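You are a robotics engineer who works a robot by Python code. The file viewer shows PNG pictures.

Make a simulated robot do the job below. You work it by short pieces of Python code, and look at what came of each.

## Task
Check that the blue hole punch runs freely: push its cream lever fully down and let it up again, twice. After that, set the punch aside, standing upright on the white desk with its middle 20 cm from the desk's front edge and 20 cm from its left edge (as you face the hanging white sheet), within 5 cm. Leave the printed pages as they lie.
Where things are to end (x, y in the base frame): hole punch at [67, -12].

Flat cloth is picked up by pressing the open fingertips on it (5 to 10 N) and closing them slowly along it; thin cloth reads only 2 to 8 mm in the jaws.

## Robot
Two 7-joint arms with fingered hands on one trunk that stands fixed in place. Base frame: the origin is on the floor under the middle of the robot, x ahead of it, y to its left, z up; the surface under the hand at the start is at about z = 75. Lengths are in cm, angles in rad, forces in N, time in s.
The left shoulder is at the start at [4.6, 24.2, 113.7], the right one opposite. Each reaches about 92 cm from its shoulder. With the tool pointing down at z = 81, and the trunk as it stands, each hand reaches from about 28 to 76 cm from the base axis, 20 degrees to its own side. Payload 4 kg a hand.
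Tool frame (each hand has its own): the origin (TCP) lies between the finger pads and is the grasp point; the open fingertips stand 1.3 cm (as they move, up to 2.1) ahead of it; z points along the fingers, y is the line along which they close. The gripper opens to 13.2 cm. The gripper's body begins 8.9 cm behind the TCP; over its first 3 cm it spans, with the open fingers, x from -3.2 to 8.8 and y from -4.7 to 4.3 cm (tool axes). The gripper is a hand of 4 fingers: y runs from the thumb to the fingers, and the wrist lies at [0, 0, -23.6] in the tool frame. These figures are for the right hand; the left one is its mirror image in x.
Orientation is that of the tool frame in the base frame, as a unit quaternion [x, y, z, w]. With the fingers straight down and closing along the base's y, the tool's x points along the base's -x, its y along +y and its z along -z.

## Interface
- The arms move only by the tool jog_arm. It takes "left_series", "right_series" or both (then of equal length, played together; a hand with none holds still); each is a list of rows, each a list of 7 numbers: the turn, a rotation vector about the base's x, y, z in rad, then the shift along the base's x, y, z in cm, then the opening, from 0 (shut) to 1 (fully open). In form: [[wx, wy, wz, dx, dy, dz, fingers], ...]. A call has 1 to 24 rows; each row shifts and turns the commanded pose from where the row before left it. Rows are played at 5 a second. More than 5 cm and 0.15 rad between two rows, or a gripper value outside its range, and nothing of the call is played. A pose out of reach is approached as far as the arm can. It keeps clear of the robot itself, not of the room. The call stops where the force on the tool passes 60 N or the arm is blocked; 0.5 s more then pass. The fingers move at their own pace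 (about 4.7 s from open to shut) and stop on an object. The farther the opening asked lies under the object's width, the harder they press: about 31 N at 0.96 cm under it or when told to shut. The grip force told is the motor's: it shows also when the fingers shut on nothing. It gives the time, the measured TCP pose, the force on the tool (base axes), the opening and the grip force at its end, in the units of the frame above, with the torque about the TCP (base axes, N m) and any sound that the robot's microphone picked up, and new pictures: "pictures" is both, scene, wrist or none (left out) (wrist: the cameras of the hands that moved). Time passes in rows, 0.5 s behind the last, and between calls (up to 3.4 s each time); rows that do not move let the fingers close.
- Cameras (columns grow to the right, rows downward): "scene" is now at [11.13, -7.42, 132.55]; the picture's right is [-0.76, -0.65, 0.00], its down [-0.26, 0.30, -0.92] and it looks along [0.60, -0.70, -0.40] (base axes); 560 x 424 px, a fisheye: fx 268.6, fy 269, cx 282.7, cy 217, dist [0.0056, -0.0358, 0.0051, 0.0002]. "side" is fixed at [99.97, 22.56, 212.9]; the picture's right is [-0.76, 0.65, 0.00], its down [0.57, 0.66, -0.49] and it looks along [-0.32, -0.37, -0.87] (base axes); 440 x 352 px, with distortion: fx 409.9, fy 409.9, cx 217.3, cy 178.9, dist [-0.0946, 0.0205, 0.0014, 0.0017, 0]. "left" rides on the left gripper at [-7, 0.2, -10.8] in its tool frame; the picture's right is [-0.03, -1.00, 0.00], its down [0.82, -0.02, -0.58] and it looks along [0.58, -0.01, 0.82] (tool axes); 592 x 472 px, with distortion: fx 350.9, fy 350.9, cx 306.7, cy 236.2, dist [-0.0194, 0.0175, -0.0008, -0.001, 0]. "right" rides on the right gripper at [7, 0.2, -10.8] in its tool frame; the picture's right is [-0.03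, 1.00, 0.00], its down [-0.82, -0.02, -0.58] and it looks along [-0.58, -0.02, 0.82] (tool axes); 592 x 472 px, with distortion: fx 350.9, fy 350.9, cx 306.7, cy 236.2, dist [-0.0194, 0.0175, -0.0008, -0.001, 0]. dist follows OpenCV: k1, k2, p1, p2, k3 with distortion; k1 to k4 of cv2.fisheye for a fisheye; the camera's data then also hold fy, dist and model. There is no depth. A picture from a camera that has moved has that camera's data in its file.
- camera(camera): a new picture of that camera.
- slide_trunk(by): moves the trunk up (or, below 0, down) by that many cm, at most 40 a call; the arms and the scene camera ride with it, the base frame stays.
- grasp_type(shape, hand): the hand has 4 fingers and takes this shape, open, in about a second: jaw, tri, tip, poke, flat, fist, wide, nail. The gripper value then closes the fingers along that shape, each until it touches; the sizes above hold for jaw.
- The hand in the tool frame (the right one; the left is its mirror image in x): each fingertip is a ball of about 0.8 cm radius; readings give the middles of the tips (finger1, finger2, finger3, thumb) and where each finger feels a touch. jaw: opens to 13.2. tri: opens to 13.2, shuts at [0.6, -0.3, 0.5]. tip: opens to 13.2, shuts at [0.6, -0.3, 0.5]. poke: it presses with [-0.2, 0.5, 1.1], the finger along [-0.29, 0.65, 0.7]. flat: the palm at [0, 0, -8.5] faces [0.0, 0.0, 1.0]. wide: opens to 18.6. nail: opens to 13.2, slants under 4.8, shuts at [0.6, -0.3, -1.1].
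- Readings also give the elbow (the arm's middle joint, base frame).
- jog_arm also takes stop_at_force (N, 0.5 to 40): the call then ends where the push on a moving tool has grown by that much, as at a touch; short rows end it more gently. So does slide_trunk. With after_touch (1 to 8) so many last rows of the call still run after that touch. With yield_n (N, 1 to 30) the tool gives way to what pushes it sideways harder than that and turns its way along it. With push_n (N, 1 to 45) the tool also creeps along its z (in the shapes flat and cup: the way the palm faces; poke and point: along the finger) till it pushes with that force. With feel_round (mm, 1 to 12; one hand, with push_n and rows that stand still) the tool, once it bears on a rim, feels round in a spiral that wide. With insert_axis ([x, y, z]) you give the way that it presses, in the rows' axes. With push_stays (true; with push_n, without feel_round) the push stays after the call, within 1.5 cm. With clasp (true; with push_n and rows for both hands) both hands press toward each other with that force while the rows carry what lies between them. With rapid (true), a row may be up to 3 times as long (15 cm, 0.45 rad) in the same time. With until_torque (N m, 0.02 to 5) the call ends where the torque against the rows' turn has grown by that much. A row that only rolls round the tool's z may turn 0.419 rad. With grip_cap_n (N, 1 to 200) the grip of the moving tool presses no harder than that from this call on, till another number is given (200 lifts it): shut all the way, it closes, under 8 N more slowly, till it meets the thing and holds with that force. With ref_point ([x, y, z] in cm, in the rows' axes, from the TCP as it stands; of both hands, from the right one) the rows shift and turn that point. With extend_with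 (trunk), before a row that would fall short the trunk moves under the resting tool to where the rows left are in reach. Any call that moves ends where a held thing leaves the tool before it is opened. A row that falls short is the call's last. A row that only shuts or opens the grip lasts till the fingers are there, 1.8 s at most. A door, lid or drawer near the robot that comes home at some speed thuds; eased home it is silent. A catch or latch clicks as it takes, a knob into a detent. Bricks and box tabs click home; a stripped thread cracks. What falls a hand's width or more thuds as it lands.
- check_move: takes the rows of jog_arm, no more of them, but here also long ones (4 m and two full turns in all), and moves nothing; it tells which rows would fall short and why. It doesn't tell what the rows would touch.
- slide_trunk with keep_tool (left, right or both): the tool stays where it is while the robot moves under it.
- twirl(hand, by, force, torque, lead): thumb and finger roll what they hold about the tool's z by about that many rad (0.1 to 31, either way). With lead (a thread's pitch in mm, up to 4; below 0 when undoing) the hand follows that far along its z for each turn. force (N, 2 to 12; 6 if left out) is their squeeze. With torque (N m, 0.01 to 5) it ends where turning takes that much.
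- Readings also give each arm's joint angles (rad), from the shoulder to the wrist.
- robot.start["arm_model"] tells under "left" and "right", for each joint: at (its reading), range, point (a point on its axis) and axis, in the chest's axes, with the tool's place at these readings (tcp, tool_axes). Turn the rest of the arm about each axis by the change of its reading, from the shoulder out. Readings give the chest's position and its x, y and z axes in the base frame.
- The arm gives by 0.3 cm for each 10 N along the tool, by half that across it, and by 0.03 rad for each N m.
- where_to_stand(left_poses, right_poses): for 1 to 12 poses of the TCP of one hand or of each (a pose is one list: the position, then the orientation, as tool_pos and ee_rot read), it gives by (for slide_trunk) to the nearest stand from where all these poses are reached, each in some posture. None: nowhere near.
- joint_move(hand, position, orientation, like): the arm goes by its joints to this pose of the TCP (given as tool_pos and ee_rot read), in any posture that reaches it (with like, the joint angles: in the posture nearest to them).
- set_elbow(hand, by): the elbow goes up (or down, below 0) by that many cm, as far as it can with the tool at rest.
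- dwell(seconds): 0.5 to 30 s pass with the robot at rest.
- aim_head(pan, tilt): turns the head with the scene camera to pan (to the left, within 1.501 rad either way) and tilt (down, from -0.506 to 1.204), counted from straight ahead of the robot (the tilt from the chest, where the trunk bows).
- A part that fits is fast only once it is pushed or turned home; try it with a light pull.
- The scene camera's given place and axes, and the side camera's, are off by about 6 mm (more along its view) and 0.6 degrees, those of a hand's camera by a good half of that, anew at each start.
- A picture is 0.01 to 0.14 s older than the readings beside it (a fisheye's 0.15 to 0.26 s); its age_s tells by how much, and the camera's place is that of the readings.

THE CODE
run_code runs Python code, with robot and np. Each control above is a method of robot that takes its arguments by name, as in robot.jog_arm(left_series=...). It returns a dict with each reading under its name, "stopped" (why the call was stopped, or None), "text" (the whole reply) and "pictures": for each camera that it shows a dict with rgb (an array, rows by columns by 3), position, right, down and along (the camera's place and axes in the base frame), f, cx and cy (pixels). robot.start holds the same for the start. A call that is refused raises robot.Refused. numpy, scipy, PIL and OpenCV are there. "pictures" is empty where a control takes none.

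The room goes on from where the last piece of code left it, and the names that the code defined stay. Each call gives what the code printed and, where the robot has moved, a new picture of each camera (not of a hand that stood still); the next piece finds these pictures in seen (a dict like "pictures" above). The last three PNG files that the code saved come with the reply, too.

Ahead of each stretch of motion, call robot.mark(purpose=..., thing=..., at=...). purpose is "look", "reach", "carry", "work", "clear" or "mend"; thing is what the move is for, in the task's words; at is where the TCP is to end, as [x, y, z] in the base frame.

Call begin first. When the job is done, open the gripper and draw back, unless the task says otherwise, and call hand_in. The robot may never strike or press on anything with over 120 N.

Request:
begin()

```text
The code runs in /workdir/runs/start0.
clock: 0.0
left_tool_pos: [52.28, -1.86, 104.12]
left_ee_rot: [0.0, 1.0, 0.0, -0.001]
left_wrist_force: [-1.0, 0.2, 0.7]
left_moment: [0.02, 0.02, 0.0]
left_grip_width: 13.18
left_grasp_force: 0.0
left_shape: jaw
left_fingertips: [[-1.81, 7.39, 0.53], [1.75, 7.46, 0.5], [1.86, -7.41, 0.47], [-1.72, -7.37, 0.52]]
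left_joint angles: [1.74, 0.147, -1.255, 1.393, -1.559, 1.904, -0.312]
left_elbow: [39.91, 26.32, 116.92]
right_tool_pos: [43.88, -48.0, 109.03]
right_ee_rot: [0.001, 1.0, 0.001, 0.0]
right_wrist_force: [0.3, -0.7, 0.5]
right_moment: [0.0, 0.01, 0.0]
right_grip_width: 13.2
right_grasp_force: 0.0
right_shape: jaw
right_fingertips: [[1.78, 7.36, 0.53], [-1.81, 7.34, 0.47], [-1.83, -7.42, 0.5], [1.8, -7.31, 0.55]]
right_joint angles: [-0.056, 2.382, 0.0, 1.689, -0.775, 1.33, 1.655]
right_elbow: [11.44, -48.87, 138.67]
trunk travel left (down, up): [-36.4, 39.1]
chest position: [2.67, 0.03, 113.73]
chest axes: [[0.995, 0.0, -0.1], [0.0, 1.0, 0.0001], [0.1, 0.0, 0.995]]
head pan, tilt: [-0.859, 0.408]
at 0 s; pictures: scene, right, left, side
```

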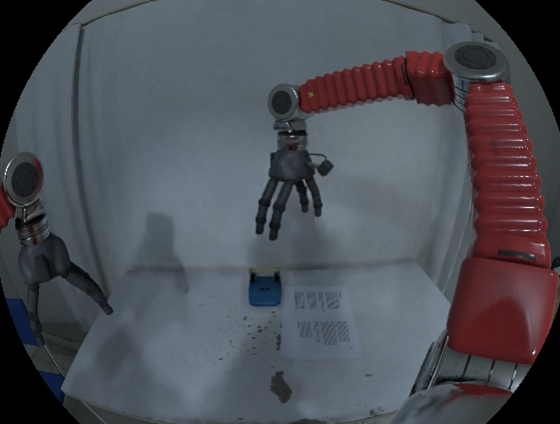

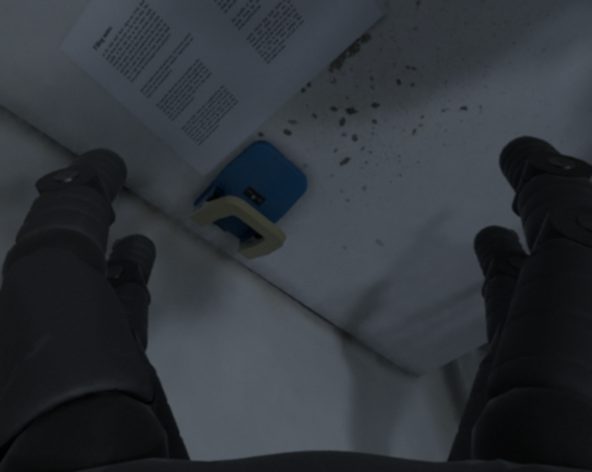

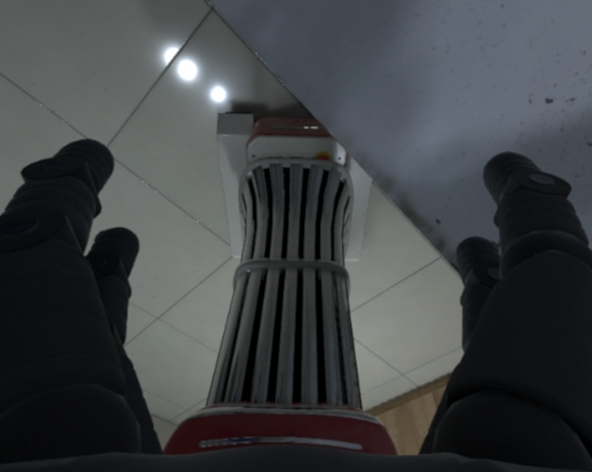

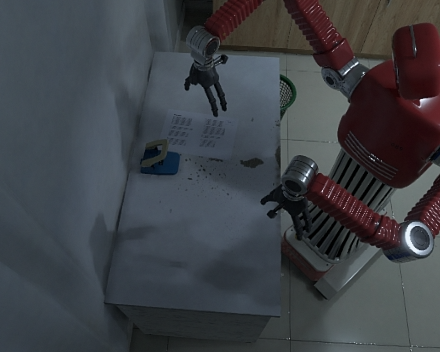

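```python
from PIL import Image
import cv2
S=robot.start
print(S.keys())
P=S['pictures']
for k,v in P.items():
    print(k,{a:b for a,b in v.items() if a!='rgb'})
def crop(p,x0,y0,x1,y1,s,name,gain=1.0):
    im=p['rgb'][y0:y1,x0:x1].astype(float)*gain
    im=np.clip(im,0,255).astype(np.uint8)
    im=cv2.resize(im,None,fx=s,fy=s,interpolation=cv2.INTER_CUBIC)
    Image.fromarray(im).save(name)
crop(P['right'],170,120,330,280,6,'a.png',2.2)
crop(P['side'],120,120,200,200,12,'b.png',2.0)
crop(P['scene'],230,250,310,330,12,'c.png',2.0)
print(S['arm_model'])
```

```text
dict_keys(['stopped', 'text', 'clock', 'left_tool_pos', 'left_ee_rot', 'left_wrist_force', 'left_moment', 'left_grip_width', 'left_grasp_force', 'left_shape', 'left_fingertips', 'left_joint angles', 'left_elbow', 'right_tool_pos', 'right_ee_rot', 'right_wrist_force', 'right_moment', 'right_grip_width', 'right_grasp_force', 'right_shape', 'right_fingertips', 'right_joint angles', 'right_elbow', 'trunk travel left (down, up)', 'chest position', 'chest axes', 'head pan, tilt', 'pictures', 'arm_model'])
scene {'position': array([ 11.13,  -7.42, 132.55]), 'right': array([-7.573e-01, -6.530e-01,  6.000e-04]), 'down': array([-0.2599,  0.3005, -0.9177]), 'along': array([ 0.5991, -0.6951, -0.3973]), 'f': 268.6, 'cx': 282.7, 'cy': 217.0, 'fy': 269.0, 'dist': array([ 0.0056, -0.0358,  0.0051,  0.0002]), 'model': 'fisheye', 'age_s': 0.183}
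right {'position': array([ 36.98, -47.85, 119.9 ]), 'right': array([0.0263, 0.9997, 0.0017]), 'down': array([ 0.8169, -0.0224,  0.5764]), 'along': array([ 0.5762, -0.0138, -0.8171]), 'f': 350.9, 'cx': 306.7, 'cy': 236.2, 'fy': 350.9, 'dist': array([-0.0194,  0.0175, -0.0008, -0.001 ,  0.    ]), 'model': 'radial', 'age_s': 0.053}
left {'position': array([ 59.39,  -1.71, 114.85]), 'right': array([ 2.550e-02, -9.997e-01, -6.000e-04]), 'down': array([-0.8148, -0.0211,  0.5794]), 'along': array([-0.5792, -0.0144, -0.8151]), 'f': 350.9, 'cx': 306.7, 'cy': 236.2, 'fy': 350.9, 'dist': array([-0.0194,  0.0175, -0.0008, -0.001 ,  0.    ]), 'model': 'radial', 'age_s': 0.024}
side {'position': array([ 99.97,  22.56, 212.9 ]), 'right': array([-0.7572,  0.6532,  0.    ]), 'down': array([ 0.5701,  0.6608, -0.4883]), 'along': array([-0.319 , -0.3697, -0.8727]), 'f': 409.9, 'cx': 217.3, 'cy': 178.9, 'fy': 409.9, 'dist': array([-0.0946,  0.0205,  0.0014,  0.0017,  0.    ]), 'model': 'radial', 'age_s': 0.098}
{'left': {'at': [1.74079, 0.14731, -1.25402, 1.39225, -1.55823, 1.90485, -0.31241], 'range': [[-1.15192, 2.96706], [-0.40143, 2.56563], [-2.56563, 2.56563], [0.03491, 2.51327], [-2.86234, 2.86234], [-2.00713, 2.00713], [-3.00197, 3.00197]], 'point': [[1.88, 17.05, 0.14], [1.88, 24.24, 0.14], [12.23, 25.8, 1.93], [36.61, 26.53, 7.11], [42.2, 18.1, 11.15], [47.89, -1.85, 19.03], [48.44, -1.85, 13.56]], 'axis': [[0.0, -1.0, 0.0], [-0.17, 0.0, 0.9854], [-0.9748, -0.1467, -0.1681], [0.2066, -0.3081, -0.9286], [-0.2562, 0.899, -0.3553], [0.9468, 0.3074, 0.0951], [-0.0999, 0.0, 0.995]], 'slides': [False, False, False, False, False, False, False], 'tcp': [50.25, -1.85, -4.48], 'tool_axes': [[-0.995, -0.0002, -0.0999], [-0.0001, 1.0, -0.0001], [0.0999, 0.0, -0.995]]}, 'right': {'at': [-0.05637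, 2.38168, -0.0007, 1.68896, -0.7751, 1.32924, 1.65387], 'range': [[-1.15192, 2.96706], [-0.40143, 2.56563], [-2.56563, 2.56563], [0.03491, 2.51327], [-2.86234, 2.86234], [-2.00713, 2.00713], [-3.00197, 3.00197]], 'point': [[1.88, -17.04, 0.14], [1.88, -24.23, 0.14], [2.31, -31.54, 7.82], [6.39, -48.59, 25.56], [17.18, -49.86, 26.29], [39.08, -48.07, 23.16], [39.63, -48.06, 17.69]], 'axis': [[0.0, -1.0, 0.0], [-0.9985, 0.0, 0.0555], [0.0402, -0.6889, 0.7238], [0.0389, 0.7249, 0.6878], [0.9867, 0.0807, -0.1409], [-0.0825, 0.9966, -0.0071], [0.1002, 0.0012, -0.995]], 'slides': [False, False, False, False, False, False, False], 'tcp': [41.45, -48.04, -0.35], 'tool_axes': [[-0.995, 0.0001, -0.1002], [0.0, 1.0, 0.0012], [0.1002, 0.0012, -0.995]]}}
at 0 s; pictures: a.png, b.png, c.png
```

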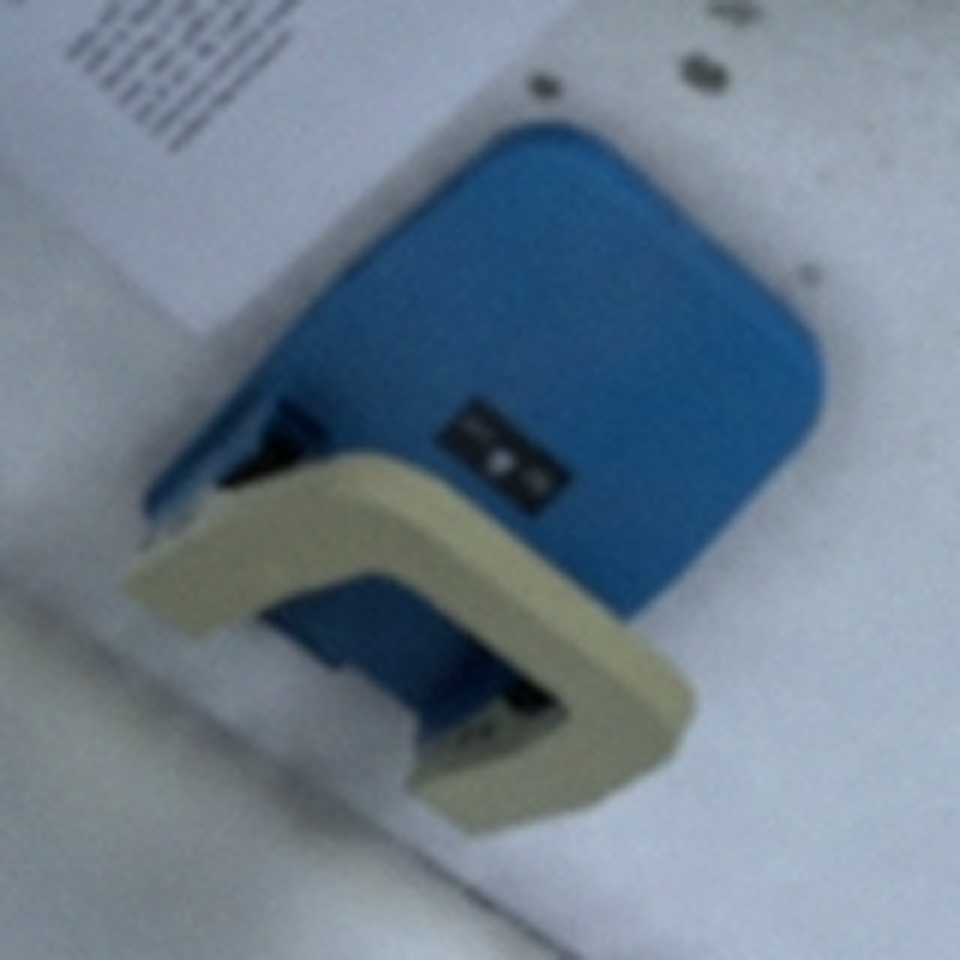

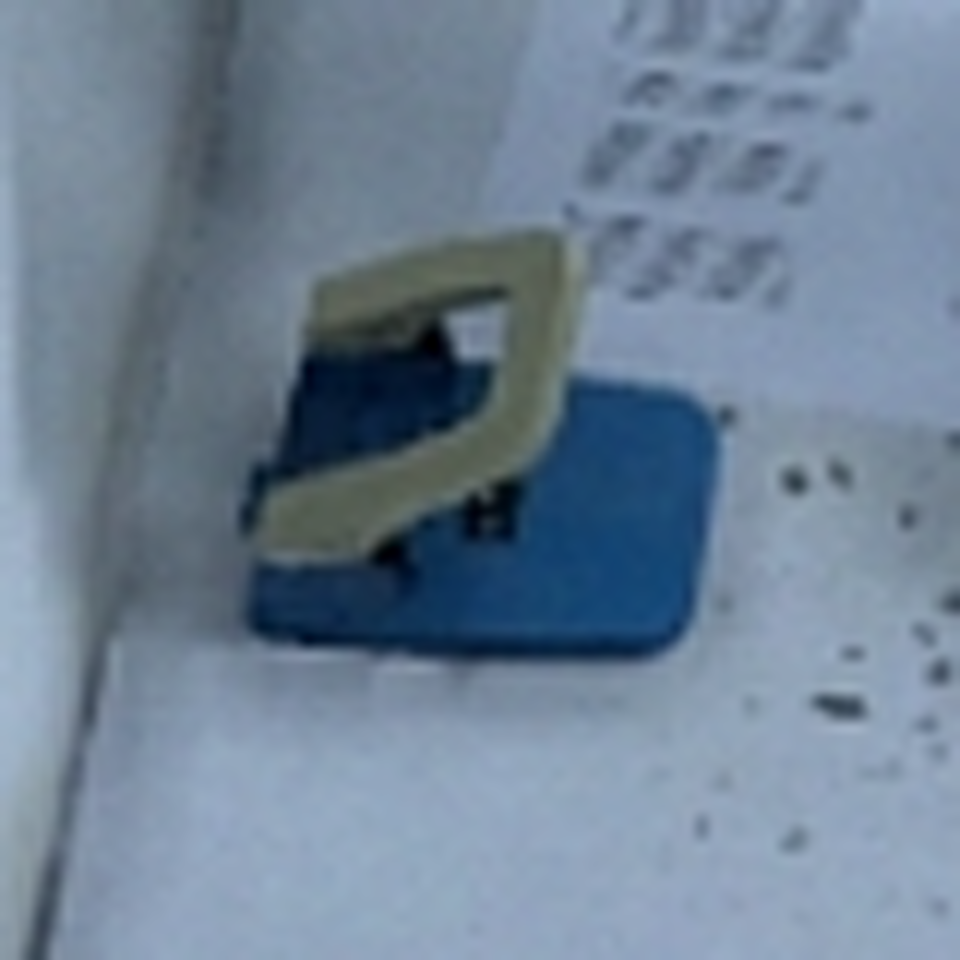

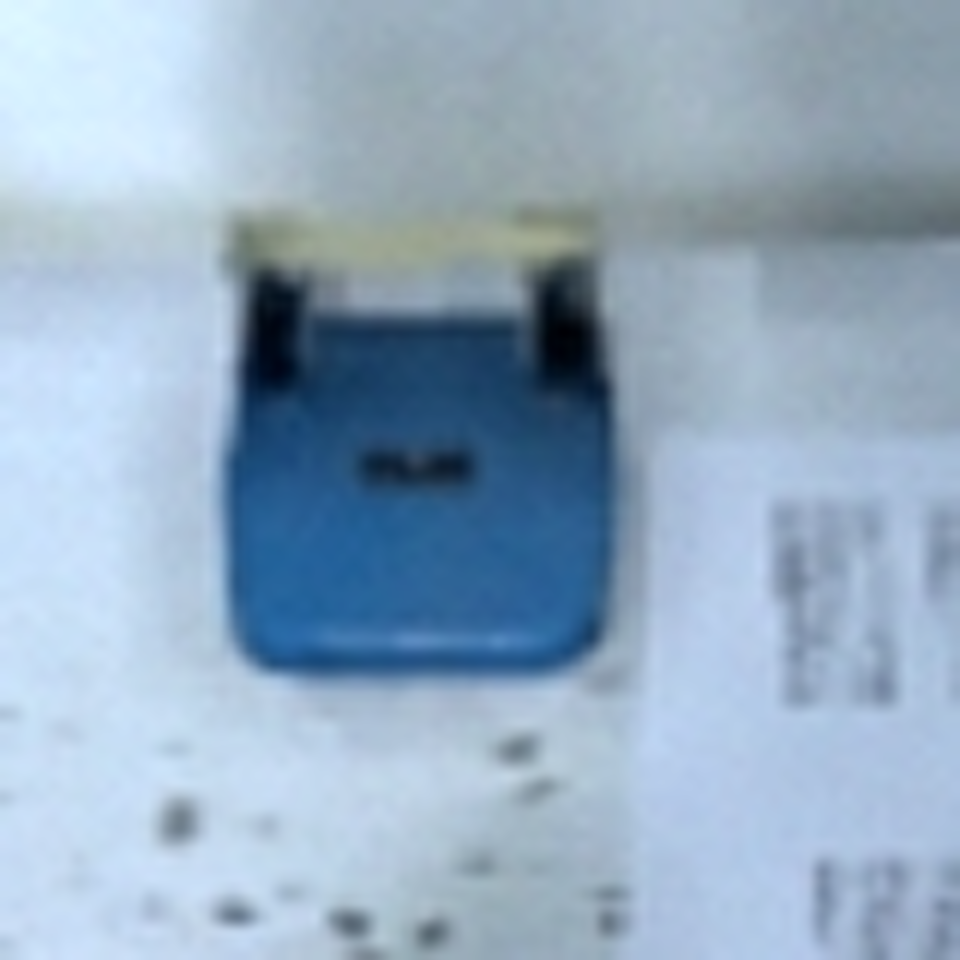

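```python
np.set_printoptions(precision=2,suppress=True)
def Kof(p): return np.array([[p['f'],0,p['cx']],[0,p.get('fy',p['f']),p['cy']],[0,0,1.]])
def Rof(p): return np.array([p['right'],p['down'],p['along']]).T
def ray(p,uv):
    pts=np.array(uv,float).reshape(1,1,2)
    if p['model']=='fisheye': n=cv2.fisheye.undistortPoints(pts,Kof(p),np.array(p['dist'],float))
    else: n=cv2.undistortPoints(pts,Kof(p),np.array(p['dist'],float))
    d=Rof(p)@np.array([*n.ravel(),1.]); return np.array(p['position'],float),d/np.linalg.norm(d)
def proj(p,X):
    X=np.atleast_2d(np.array(X,float)); c=(X-p['position'])@Rof(p)
    if p['model']=='fisheye': u,_=cv2.fisheye.projectPoints(c.reshape(-1,1,3),np.zeros(3),np.zeros(3),Kof(p),np.array(p['dist'],float))
    else: u,_=cv2.projectPoints(c.reshape(-1,1,3),np.zeros(3),np.zeros(3),Kof(p),np.array(p['dist'],float))
    return u.reshape(-1,2)
def onz(p,uv,z):
    o,d=ray(p,uv); return o+d*(z-o[2])/d[2]
def tri(*obs):
    A=np.zeros((3,3));b=np.zeros(3);rs=[]
    for p,uv in obs:
        o,d=ray(p,uv);M=np.eye(3)-np.outer(d,d);A+=M;b+=M@o;rs.append((o,M))
    X=np.linalg.solve(A,b); return X,np.array([np.linalg.norm(M@(X-o)) for o,M in rs])
def ca(x,y): return (170+(x+.5)/6-.5,120+(y+.5)/6-.5)
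def cb(x,y): return (120+(x+.5)/12-.5,120+(y+.5)/12-.5)
def cc(x,y): return (230+(x+.5)/12-.5,250+(y+.5)/12-.5)
R_,S_,C_=P['right'],P['side'],P['scene']
print('label',tri((R_,ca(502,460)),(S_,cb(492,512)),(C_,cc(415,467))))
print('spot1',tri((R_,ca(543,86)),(S_,cb(727,415))))
print('spot2',tri((R_,ca(704,74)),(S_,cb(795,482)),(C_,cc(518,748))))
print('lever inner L',tri((R_,ca(385,575)),(S_,cb(508,290))))
print('lever inner R',tri((R_,ca(567,710)),(S_,cb(490,412))))
print('lever rear pagecorner',tri((R_,ca(124,582)),(S_,cb(315,285))))
print('lever rear other',tri((R_,ca(470,836)),(S_,cb(258,545))))
print('lever front mid',tri((R_,ca(535,550)),(S_,cb(575,335)),(C_,cc(415,245))))
for n,uv in dict(a=(280,57),b=(280,316),c=(106,302),d=(155,52)).items(): print('desk',n,onz(S_,uv,75))
for n,uv in dict(a=(62,390),c=(129,270),d=(417,263)).items(): print('desk',n,onz(C_,uv,75))
for uv in [(90,48),(204,176),(386,14)]: print('page',onz(R_,uv,75))
for uv in [(0,104),(240,265),(418,376),(486,345)]: print('edge',onz(R_,uv,75))
crop(S_,0,0,440,352,3,'a.png',1.7)
crop(C_,0,0,560,424,2.5,'b.png',1.6)
crop(R_,0,0,592,472,2,'c.png',2.2)
```

```text
label (array([ 61.49, -56.2 ,  75.84]), array([0.55, 0.48, 0.69]))
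spot1 (array([ 52.84, -54.66,  73.64]), array([0.27, 0.27]))
spot2 (array([ 52.77, -51.  ,  74.53]), array([0.59, 0.38, 0.47]))
lever inner L (array([ 58.87, -57.14,  84.29]), array([0.08, 0.08]))
lever inner R (array([ 62.1 , -53.77,  84.47]), array([0.04, 0.04]))
lever rear pagecorner (array([ 61.97, -64.46,  79.33]), array([0.15, 0.15]))
lever rear other (array([ 69.28, -57.38,  79.66]), array([0.11, 0.11]))
lever front mid (array([ 58.39, -53.91,  85.8 ]), array([0.84, 0.45, 0.82]))
desk a [-15.44 -66.28  75.  ]
desk b [67.65 16.53 75.  ]
desk c [108.59 -24.5   75.  ]
desk d [  26.92 -107.33   75.  ]
desk a [67.05 16.81 75.  ]
desk c [109.8  -26.32  75.  ]
desk d [  24.35 -108.23   75.  ]
page [ 41.79 -72.54  75.  ]
page [ 57.96 -62.68  75.  ]
page [ 39.36 -39.2   75.  ]
edge [ 47.64 -85.96  75.  ]
edge [ 74.2  -59.85  75.  ]
edge [106.9  -25.14  75.  ]
edge [ 96.6  -13.01  75.  ]
at 0 s; pictures: a.png, b.png, c.png
```

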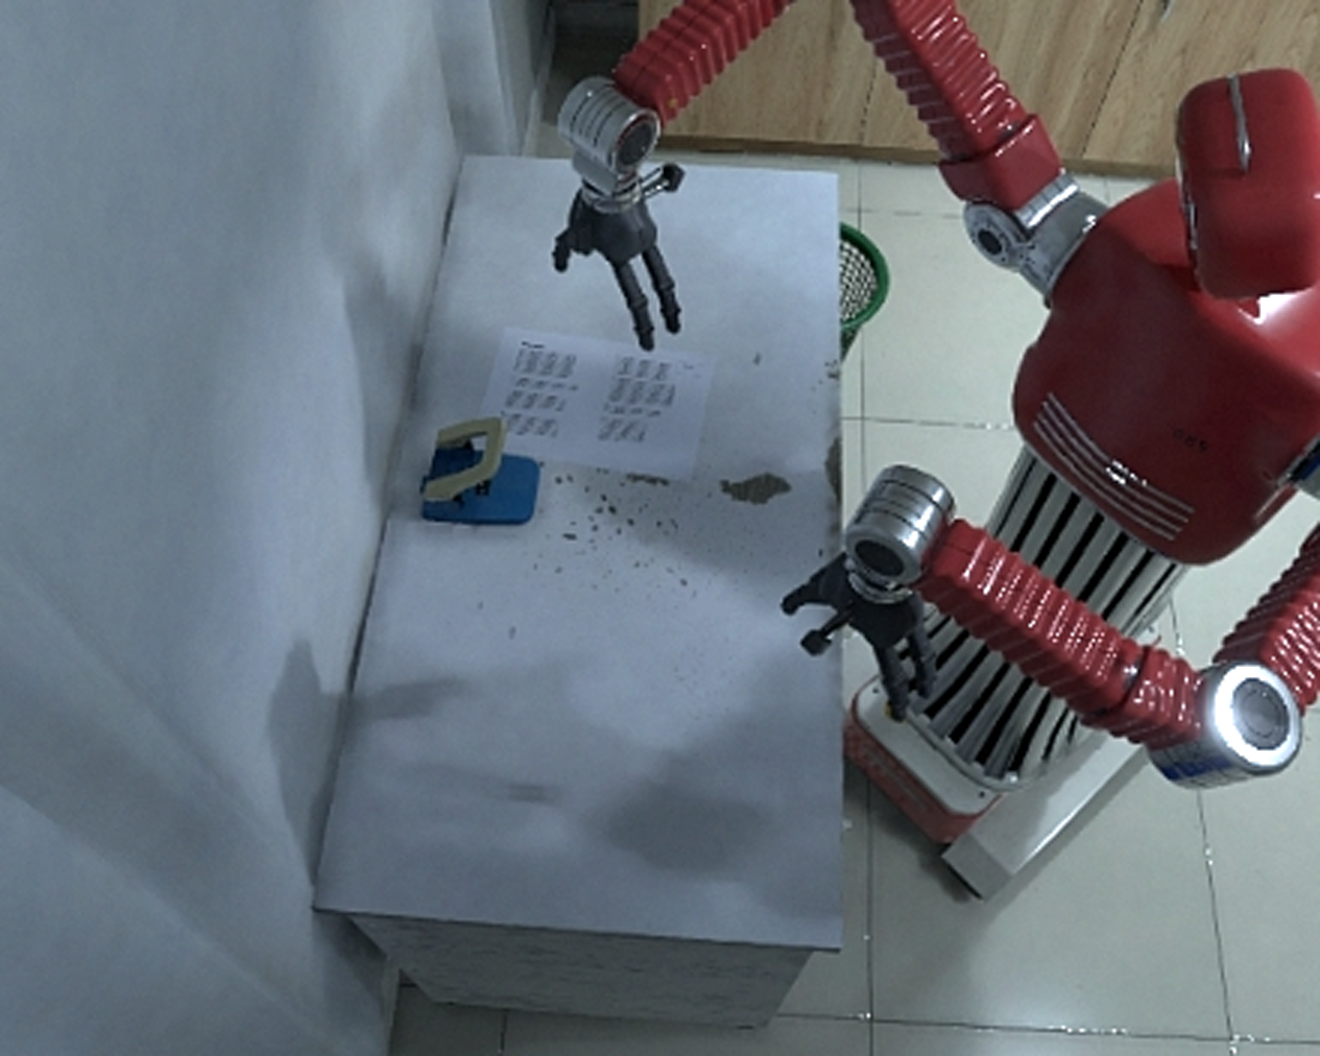

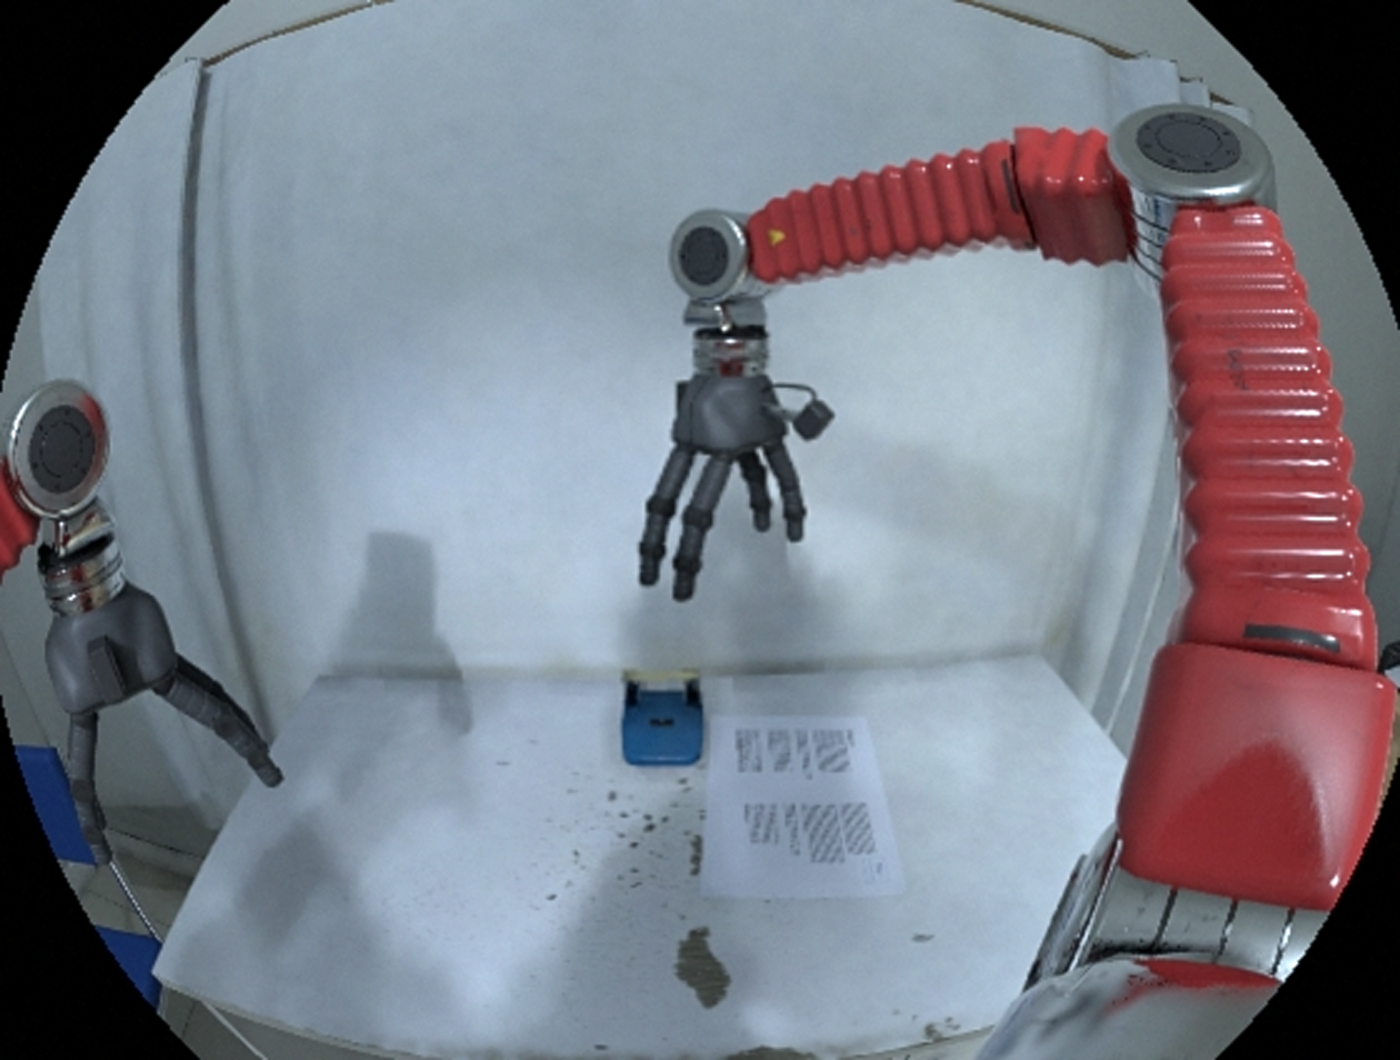

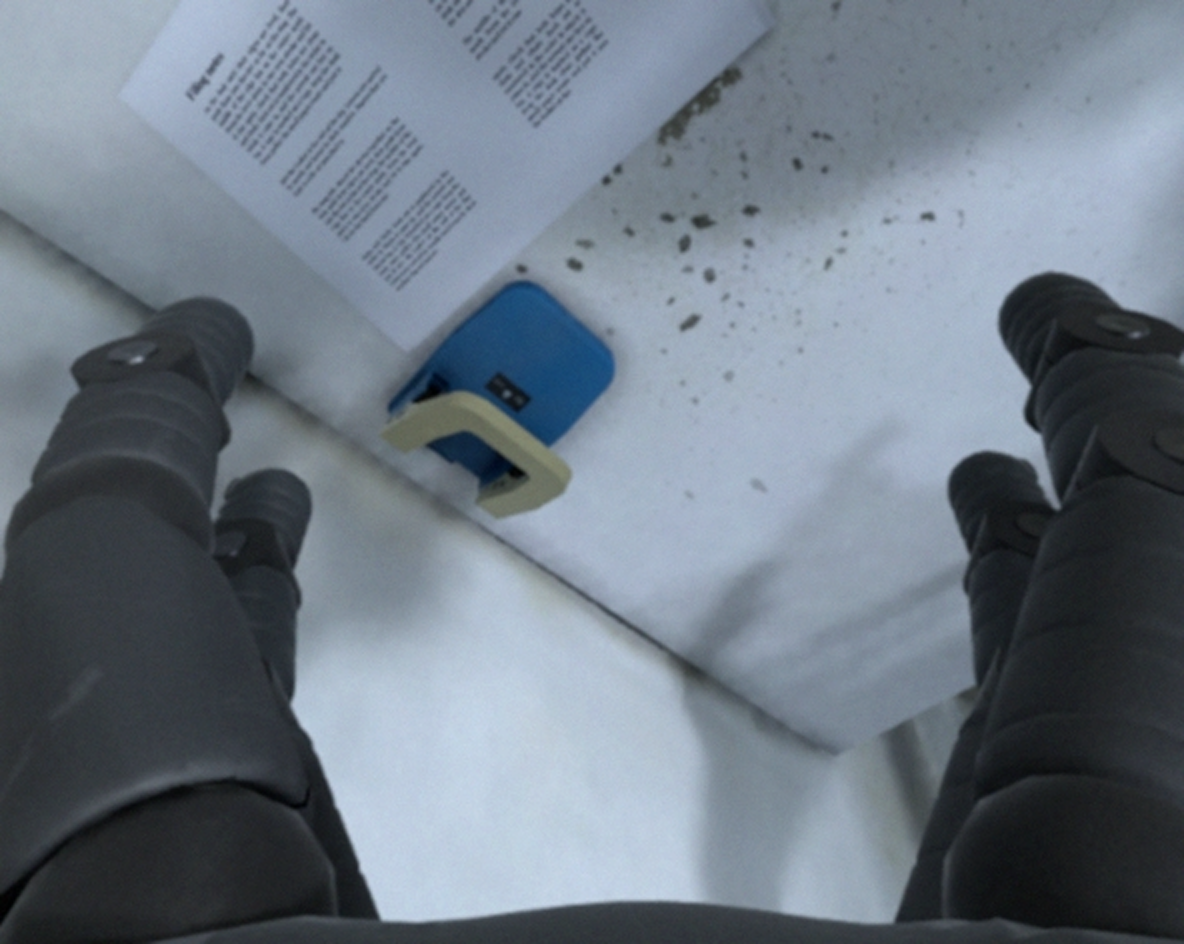

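```python
def avg(cam,n=6):
    ims=[]
    for i in range(n):
        r=robot.camera(camera=cam); p=r['pictures'][cam]; ims.append(p['rgb'].astype(float))
    p=dict(p); p['rgb']=np.mean(ims,0); return p
R_=avg('right');S_=avg('side');C_=avg('scene')
def crop(p,x0,y0,x1,y1,s,name,gain=1.0,gam=0.8,pts=None,grid=0):
    im=(np.clip(p['rgb'][y0:y1,x0:x1].astype(np.float32)*gain/255,0,1)**gam*255)
    im=np.clip(cv2.resize(im,None,fx=s,fy=s,interpolation=cv2.INTER_CUBIC),0,255).astype(np.uint8).copy()
    if pts is not None:
        for line in pts:
            uv=(proj(p,line)-[x0,y0]+.5)*s-.5
            if len(uv)==1: cv2.circle(im,tuple(int(a) for a in uv[0]),4,(255,0,0),1)
            else: cv2.polylines(im,[uv.astype(np.int32)],False,(255,0,0),1)
    Image.fromarray(im).save(name)
crop(R_,170,120,330,280,6,'a.png',2.2,0.7)
crop(S_,120,120,200,200,12,'b.png',1.8,0.7)
crop(C_,230,250,310,330,12,'c.png',1.6,0.7)
```

```text
at 0 s; pictures: a.png, b.png, c.png
```

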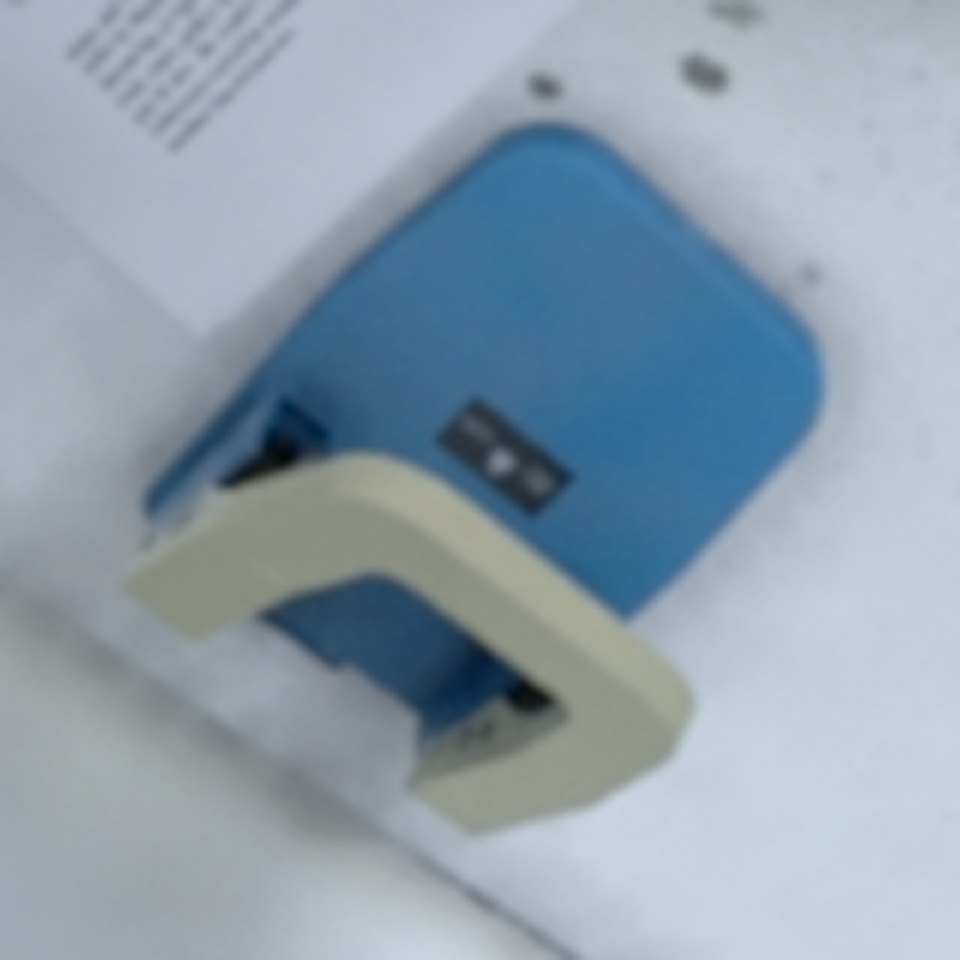

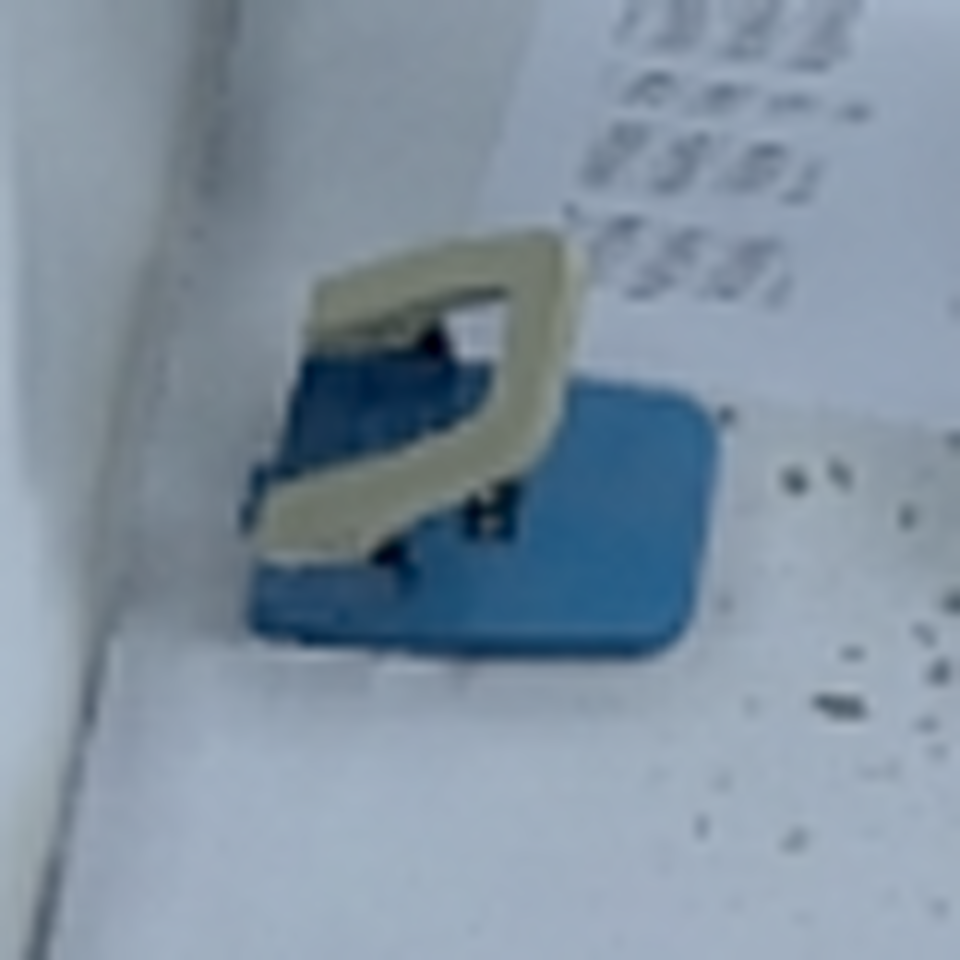

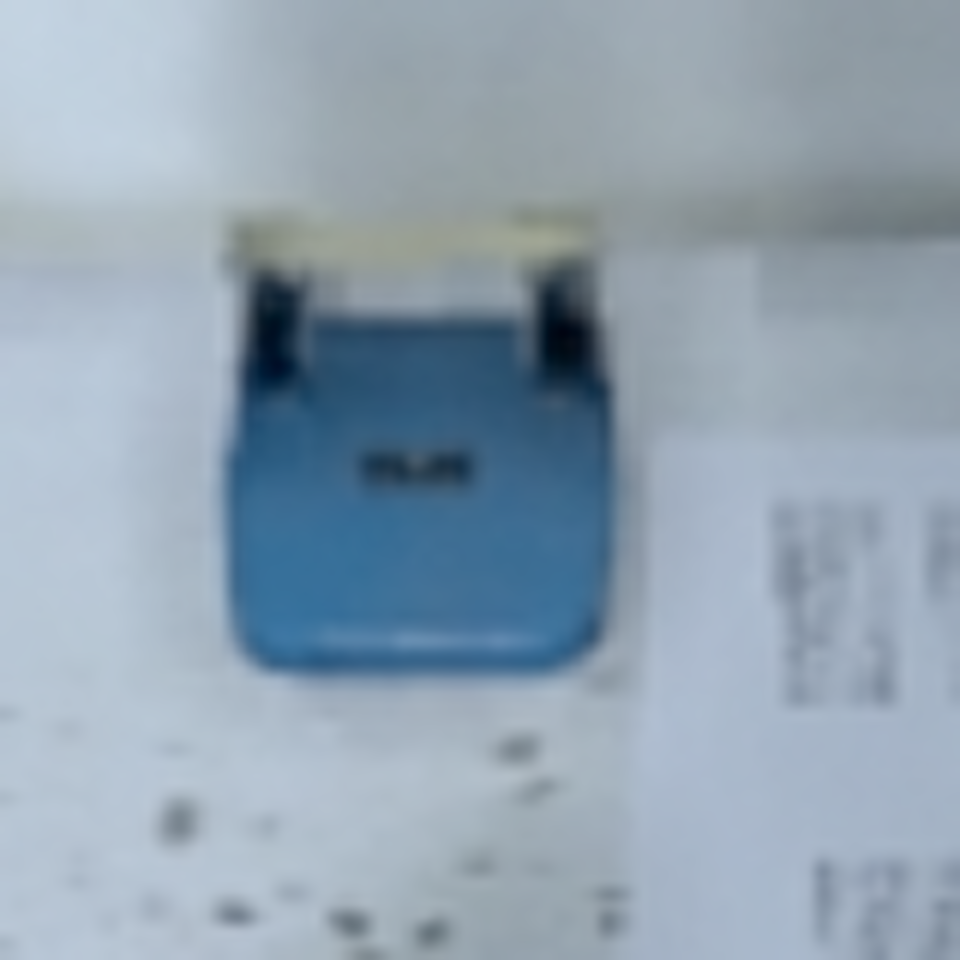

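```python
from scipy.optimize import least_squares
from scipy.spatial.transform import Rotation as Ro
def f2(x,y,s): return ((x+.5)/s-.5,(y+.5)/s-.5)
cams={'R':R_,'S':S_,'C':C_}
plane=[ {'R':ca(543,86),'S':cb(727,415)},
 {'R':ca(704,74),'S':cb(795,482),'C':cc(518,748)},
 {'R':ca(735,12),'S':cb(840,472),'C':cc(535,792)},
 {'R':ca(811,272),'S':cb(724,603)},
 {'R':f2(689,322,2),'S':cb(840,706),'C':cc(179,820)},
 {'R':f2(122,97,2),'S':f2(506,327,3),'C':f2(866,717,2.5)},
 {'R':f2(773,26,2),'S':f2(694,479,3),'C':f2(702,896,2.5)},
 {'R':ca(203,337),'C':cc(652,440)},
 {'R':f2(837,753,2),'S':f2(316,907,3),'C':f2(320,677,2.5)},
 {'S':f2(840,948,3),'C':f2(154,973,2.5)},
 {'S':f2(465,156,3),'C':f2(1043,656,2.5)},
 {'R':f2(758,485,2),'S':f2(512,632,3),'C':f2(503,763,2.5)},
 {'S':f2(757,358,3),'C':f2(922,938,2.5)},
]
def adj(p,x):
    q=dict(p);Rm=Ro.from_rotvec(x[3:]).as_matrix()
    q['position']=p['position']+x[:3]
    for k in('right','down','along'):q[k]=Rm@p[k]
    return q
def res(x):
    cs={k:adj(cams[k],x[6*i:6*i+6]) for i,k in enumerate('RSC')}
    r=[]
    for i,k in enumerate('RSC'):
        s=.55 if k=='R' else 1
        r+=list(x[6*i:6*i+3]/(.5*s))+list(x[6*i+3:6*i+6]/(.007*s))
    r.append((x[18]-75)/.7)
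    for j,o in enumerate(plane):
        X=[x[19+2*j],x[20+2*j],x[18]]
        for k,uv in o.items(): r+=list((proj(cs[k],X)[0]-uv)/.5)
    return np.array(r)
x0=np.r_[np.zeros(18),75,np.concatenate([onz(cams[list(o)[0]],list(o.values())[0],75)[:2] for o in plane])]
sol=least_squares(res,x0,loss='soft_l1');x=sol.x
print(x[:18].reshape(3,6)*[1,1,1,57,57,57],x[18]);print(res(x)[19:]);print(x[19:].reshape(-1,2))
corr={k:x[6*i:6*i+6] for i,k in enumerate('RSC')}
R2,S2,C2=[adj(cams[k],corr[k]) for k in 'RSC']
U=np.array([1,-1,0])/2**.5;V=np.array([1,1,0])/2**.5;Z=np.array([0,0,1.])
def uvz(X): return np.array([X@U,X@V,X[2]])
def T(n,*o):
    X,e=tri(*o);print(n,X,uvz(X),e);return X
T('label',(R2,ca(502,460)),(S2,cb(492,512)),(C2,cc(415,467)))
T('lever inner R',(R2,ca(385,575)),(S2,cb(508,290)))
T('lever inner L',(R2,ca(567,710)),(S2,cb(490,412)))
T('lever rear R outer',(R2,ca(124,582)),(S2,cb(317,280)))
T('lever rear R inner',(R2,ca(198,640)),(S2,cb(308,328)))
T('lever rear L inner',(R2,ca(410,790)),(S2,cb(268,490)))
T('lever rear L outer',(R2,ca(470,836)),(S2,cb(258,545)))
T('lever front mid',(R2,ca(535,560)),(S2,cb(572,335)),(C2,cc(415,245)))
for z in(75,76,77):
  print(z)
  for n,uv in dict(rr=(145,510),r1=(265,365),r2=(340,275),r3=(490,150),f1=(620,160),f2=(790,305),l1=(800,440),l2=(640,605),b1=(265,622),b2=(335,668)).items(): print(' R',n,uvz(onz(R2,ca(*uv),z)))
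  for n,uv in dict(rl=(248,632),l=(450,652),l2=(640,657),f1=(698,600),f2=(720,450),r=(600,380),b=(295,400)).items(): print(' S',n,uvz(onz(S2,cb(*uv),z)))
  for n,uv in dict(f=(415,672),b=(415,318),l=(228,500),r=(613,500)).items(): print(' C',n,uvz(onz(C2,cc(*uv),z)))
```

```text
[[-0.03  0.03  0.17  0.08 -0.09 -0.12]
 [-0.09  0.25  0.05 -0.05  0.21 -0.19]
 [ 0.2  -0.43 -0.55  0.12  0.43  0.37]] 74.66640252006087
[ 0.02 -0.09 -0.25  0.12  0.05  0.3  -0.02 -0.14  0.52  0.72  0.12  0.2
  0.07  0.22  0.85  0.06 -0.05  0.03  0.17  0.08 -0.01  0.38  0.06 -0.04
  0.51  1.04  0.09 -0.27 -0.57 -0.34 -0.64 -0.33 -0.24 -0.7  -2.72  2.01
 -2.26 -0.13  0.36  0.09  1.32 -0.75 -0.23  0.15 -0.01 -0.42 -1.13  0.39
  0.92 -0.26  0.02 -1.22  0.74 -1.25 -1.03 -0.32 -0.14  0.12  0.03  0.55
  0.35  0.62  0.2   0.11  0.02 -0.17]
[[  52.41  -54.24]
 [  52.28  -50.7 ]
 [  50.94  -49.95]
 [  56.96  -48.52]
 [  56.53  -43.06]
 [  41.77  -76.05]
 [  39.3   -39.02]
 [  58.18  -62.85]
 [ 108.09  -24.82]
 [  66.79   16.66]
 [  25.12 -108.21]
 [  70.62  -37.05]
 [  18.36  -48.16]]
label [ 60.97 -55.84  76.02] [82.6   3.62 76.02] [0.14 0.23 0.15]
lever inner R [ 58.3  -56.71  85.2 ] [81.32  1.13 85.2 ] [0.14 0.14]
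lever inner L [ 61.53 -53.43  85.29] [81.28  5.73 85.29] [0.19 0.19]
lever rear R outer [ 61.25 -63.85  80.57] [88.46 -1.84 80.57] [0.01 0.01]
lever rear R inner [ 62.65 -62.4   80.81] [88.42  0.18 80.81] [0.02 0.02]
lever rear L inner [ 67.2  -58.33  80.59] [88.76  6.27 80.59] [0.01 0.01]
lever rear L outer [ 68.64 -57.01  80.51] [88.85  8.22 80.51] [0.1 0.1]
lever front mid [ 58.   -53.6   85.94] [78.92  3.11 85.94] [0.33 0.14 0.31]
75
 R rr [90.31 -1.78 75.  ]
 R r1 [85.01 -1.89 75.  ]
 R r2 [81.94 -1.95 75.  ]
 R r3 [77.24 -1.28 75.  ]
 R f1 [75.44  0.96 75.  ]
 R f2 [75.41  6.08 75.  ]
 R l1 [77.82  8.65 75.  ]
 R l2 [84.07  8.91 75.  ]
 R b1 [91.02  2.27 75.  ]
 R b2 [90.96  4.41 75.  ]
 S rl [89.97  8.34 75.  ]
 S l [83.25  8.62 75.  ]
 S l2 [77.05  8.36 75.  ]
 S f1 [75.43  6.09 75.  ]
 S f2 [75.38  0.28 75.  ]
 S r [79.73 -2.21 75.  ]
 S b [89.87 -0.71 75.  ]
 C f [75.6   3.73 75.  ]
 C b [91.15  3.56 75.  ]
 C l [82.81  8.8  75.  ]
 C r [82.37 -1.77 75.  ]
76
 R rr [89.64 -1.91 76.  ]
 R r1 [84.45 -2.02 76.  ]
 R r2 [81.45 -2.07 76.  ]
 R r3 [76.85 -1.43 76.  ]
 R f1 [75.1   0.77 76.  ]
 R f2 [75.06  5.77 76.  ]
 R l1 [77.43  8.29 76.  ]
 R l2 [83.53  8.54 76.  ]
 R b1 [90.33  2.05 76.  ]
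 R b2 [90.28  4.15 76.  ]
 S rl [89.71  8.9  76.  ]
 S l [83.05  9.18 76.  ]
 S l2 [76.89  8.93 76.  ]
 S f1 [75.27  6.68 76.  ]
 S f2 [75.23  0.9  76.  ]
 S r [79.55 -1.56 76.  ]
 S b [89.61 -0.07 76.  ]
 C f [74.51  3.71 76.  ]
 C b [89.79  3.54 76.  ]
 C l [81.6   8.68 76.  ]
 C r [81.16 -1.7  76.  ]
77
 R rr [88.96 -2.04 77.  ]
 R r1 [83.9  -2.15 77.  ]
 R r2 [80.96 -2.2  77.  ]
 R r3 [76.47 -1.57 77.  ]
 R f1 [74.75  0.58 77.  ]
 R f2 [74.72  5.47 77.  ]
 R l1 [77.03  7.92 77.  ]
 R l2 [83.    8.18 77.  ]
 R b1 [89.64  1.83 77.  ]
 R b2 [89.59  3.88 77.  ]
 S rl [89.45  9.47 77.  ]
 S l [82.84  9.75 77.  ]
 S l2 [76.73  9.5  77.  ]
 S f1 [75.12  7.26 77.  ]
 S f2 [75.08  1.53 77.  ]
 S r [79.37 -0.92 77.  ]
 S b [89.36  0.56 77.  ]
 C f [73.42  3.68 77.  ]
 C b [88.43  3.53 77.  ]
 C l [80.38  8.57 77.  ]
 C r [79.95 -1.62 77.  ]
at 0 s; pictures: none, as the robot has not moved
```

```python
def W(u,v,z): return u*U+v*V+z*Z
last=dict(S)
def show(r):
    print('t',r.get('clock'),'stop',r['stopped'],'uvz',uvz(np.array(r['right_tool_pos'])),'pos',r['right_tool_pos'],'F(uvz)',uvz(np.array(r['right_wrist_force'])),'M',uvz(np.array(r['right_moment'])),'w',r['right_grip_width'],'gf',r['right_grasp_force'])
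def jog(**k):
    r=robot.jog_arm(**k); last.update(r); show(last); return r
def ease(n):
    t=np.linspace(0,1,n+1); return t*t*(3-2*t)
def rows_to(pos,rot,n,g0,g1,hand='right'):
    p0=np.array(last[hand+'_tool_pos']);r0=Ro.from_quat(last[hand+'_ee_rot'])
    w=(rot*r0.inv()).as_rotvec() if rot is not None else np.zeros(3)
    s=ease(n);ds=np.diff(s)
    return [[*map(float,w*d),*map(float,(np.array(pos)-p0)*d),float(g0+(g1-g0)*(i+1)/n)] for i,d in enumerate(ds)]
DOWN=Ro.from_quat([0,1,0,0])
RP=Ro.from_euler('z',43.5,degrees=True)*DOWN
tgt=W(80.8,3.4,94)
rows=rows_to(tgt,RP,14,1,0.45)
c=robot.check_move(right_series=rows+[[0,0,0,0,0,-7,0],[0,0,0,*map(float,-2*U-6*Z),0]]);print(c['text'])
print(robot.where_to_stand(right_poses=[[*map(float,p),*map(float,RP.as_quat())] for p in [W(81.5,3.4,87),W(79,3.4,80),np.array([65.2,-10.2,84]),np.array([65.2,-10.2,92])]])['text'])
```

```text
every row is in reach
right fingertips at the last pose, as now bent (base frame): [[51.7, -49.3, 80.6], [54.4, -46.8, 80.6], [64.6, -57.5, 80.7], [62.0, -60.0, 80.7]]
by: -10.0
at 0 s; pictures: scene, side
```

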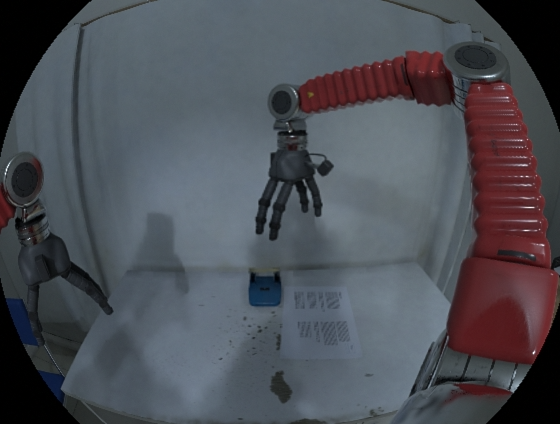

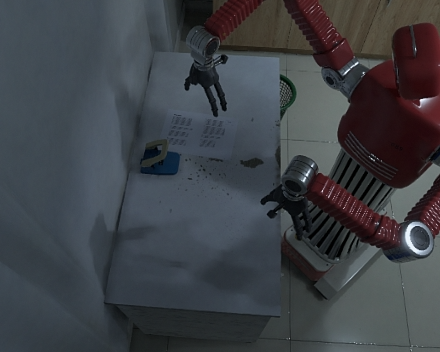

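```python
for p in [W(81.5,3.4,87),W(79,3.4,80),np.array([65.2,-10.2,84]),np.array([65.2,-10.2,90])]:
    print(p,robot.where_to_stand(right_poses=[[*map(float,p),*map(float,RP.as_quat())]])['text'])
def L(d,w=(0,0,0),g=0): return [*map(float,w),*map(float,d),float(g)]
p0=np.array(last['right_tool_pos'])
way=[tgt,W(81.5,3.4,87),W(79,3.4,80),W(80,3.4,84.5),W(80,3.4,90),np.array([62,-32,90]),np.array([65.2,-10.2,90]),np.array([65.2,-10.2,84.5])]
rr=[L(way[0]-p0,(0,0,np.radians(43.5)))]+[L(b-a) for a,b in zip(way,way[1:])]
print(robot.check_move(right_series=rr)['text'])
ll=[L([-8,22,0],g=1)]+[L([0,0,0],g=1)]*(len(rr)-1)
print(robot.check_move(right_series=rr,left_series=ll)['text'])
```

```text
[ 60.03 -55.23  87.  ] by: -20.0
[ 58.27 -53.46  80.  ] by: -20.0
[ 65.2 -10.2  84. ] by: -20.0
[ 65.2 -10.2  90. ] by: -10.0
right hand would fall short: row 7, 8 (row 7: joint 1, 2 at its end (1 is at the shoulder); short by 16.5 cm and 0.0 rad; another posture of the arm reaches the last pose; with extend_with the robot looks for a place from which the rows are in reach)
right fingertips at the last pose, as now bent (base frame): [[58.8, -6.1, 84.1], [61.4, -3.6, 84.1], [71.6, -14.4, 84.1], [69.0, -16.9, 84.1]]
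right hand would fall short: row 7, 8 (row 7: joint 1, 2 at its end (1 is at the shoulder); short by 16.5 cm and 0.0 rad; another posture of the arm reaches the last pose; with extend_with the robot looks for a place from which the rows are in reach)
left fingertips at the last pose, as now bent (base frame): [[46.0, 27.5, 103.7], [42.4, 27.5, 103.7], [42.4, 12.7, 103.7], [46.0, 12.7, 103.7]]
right fingertips at the last pose, as now bent (base frame): [[58.8, -6.1, 84.1], [61.4, -3.6, 84.1], [71.6, -14.4, 84.1], [69.0, -16.9, 84.1]]
at 0 s; pictures: scene, side
```

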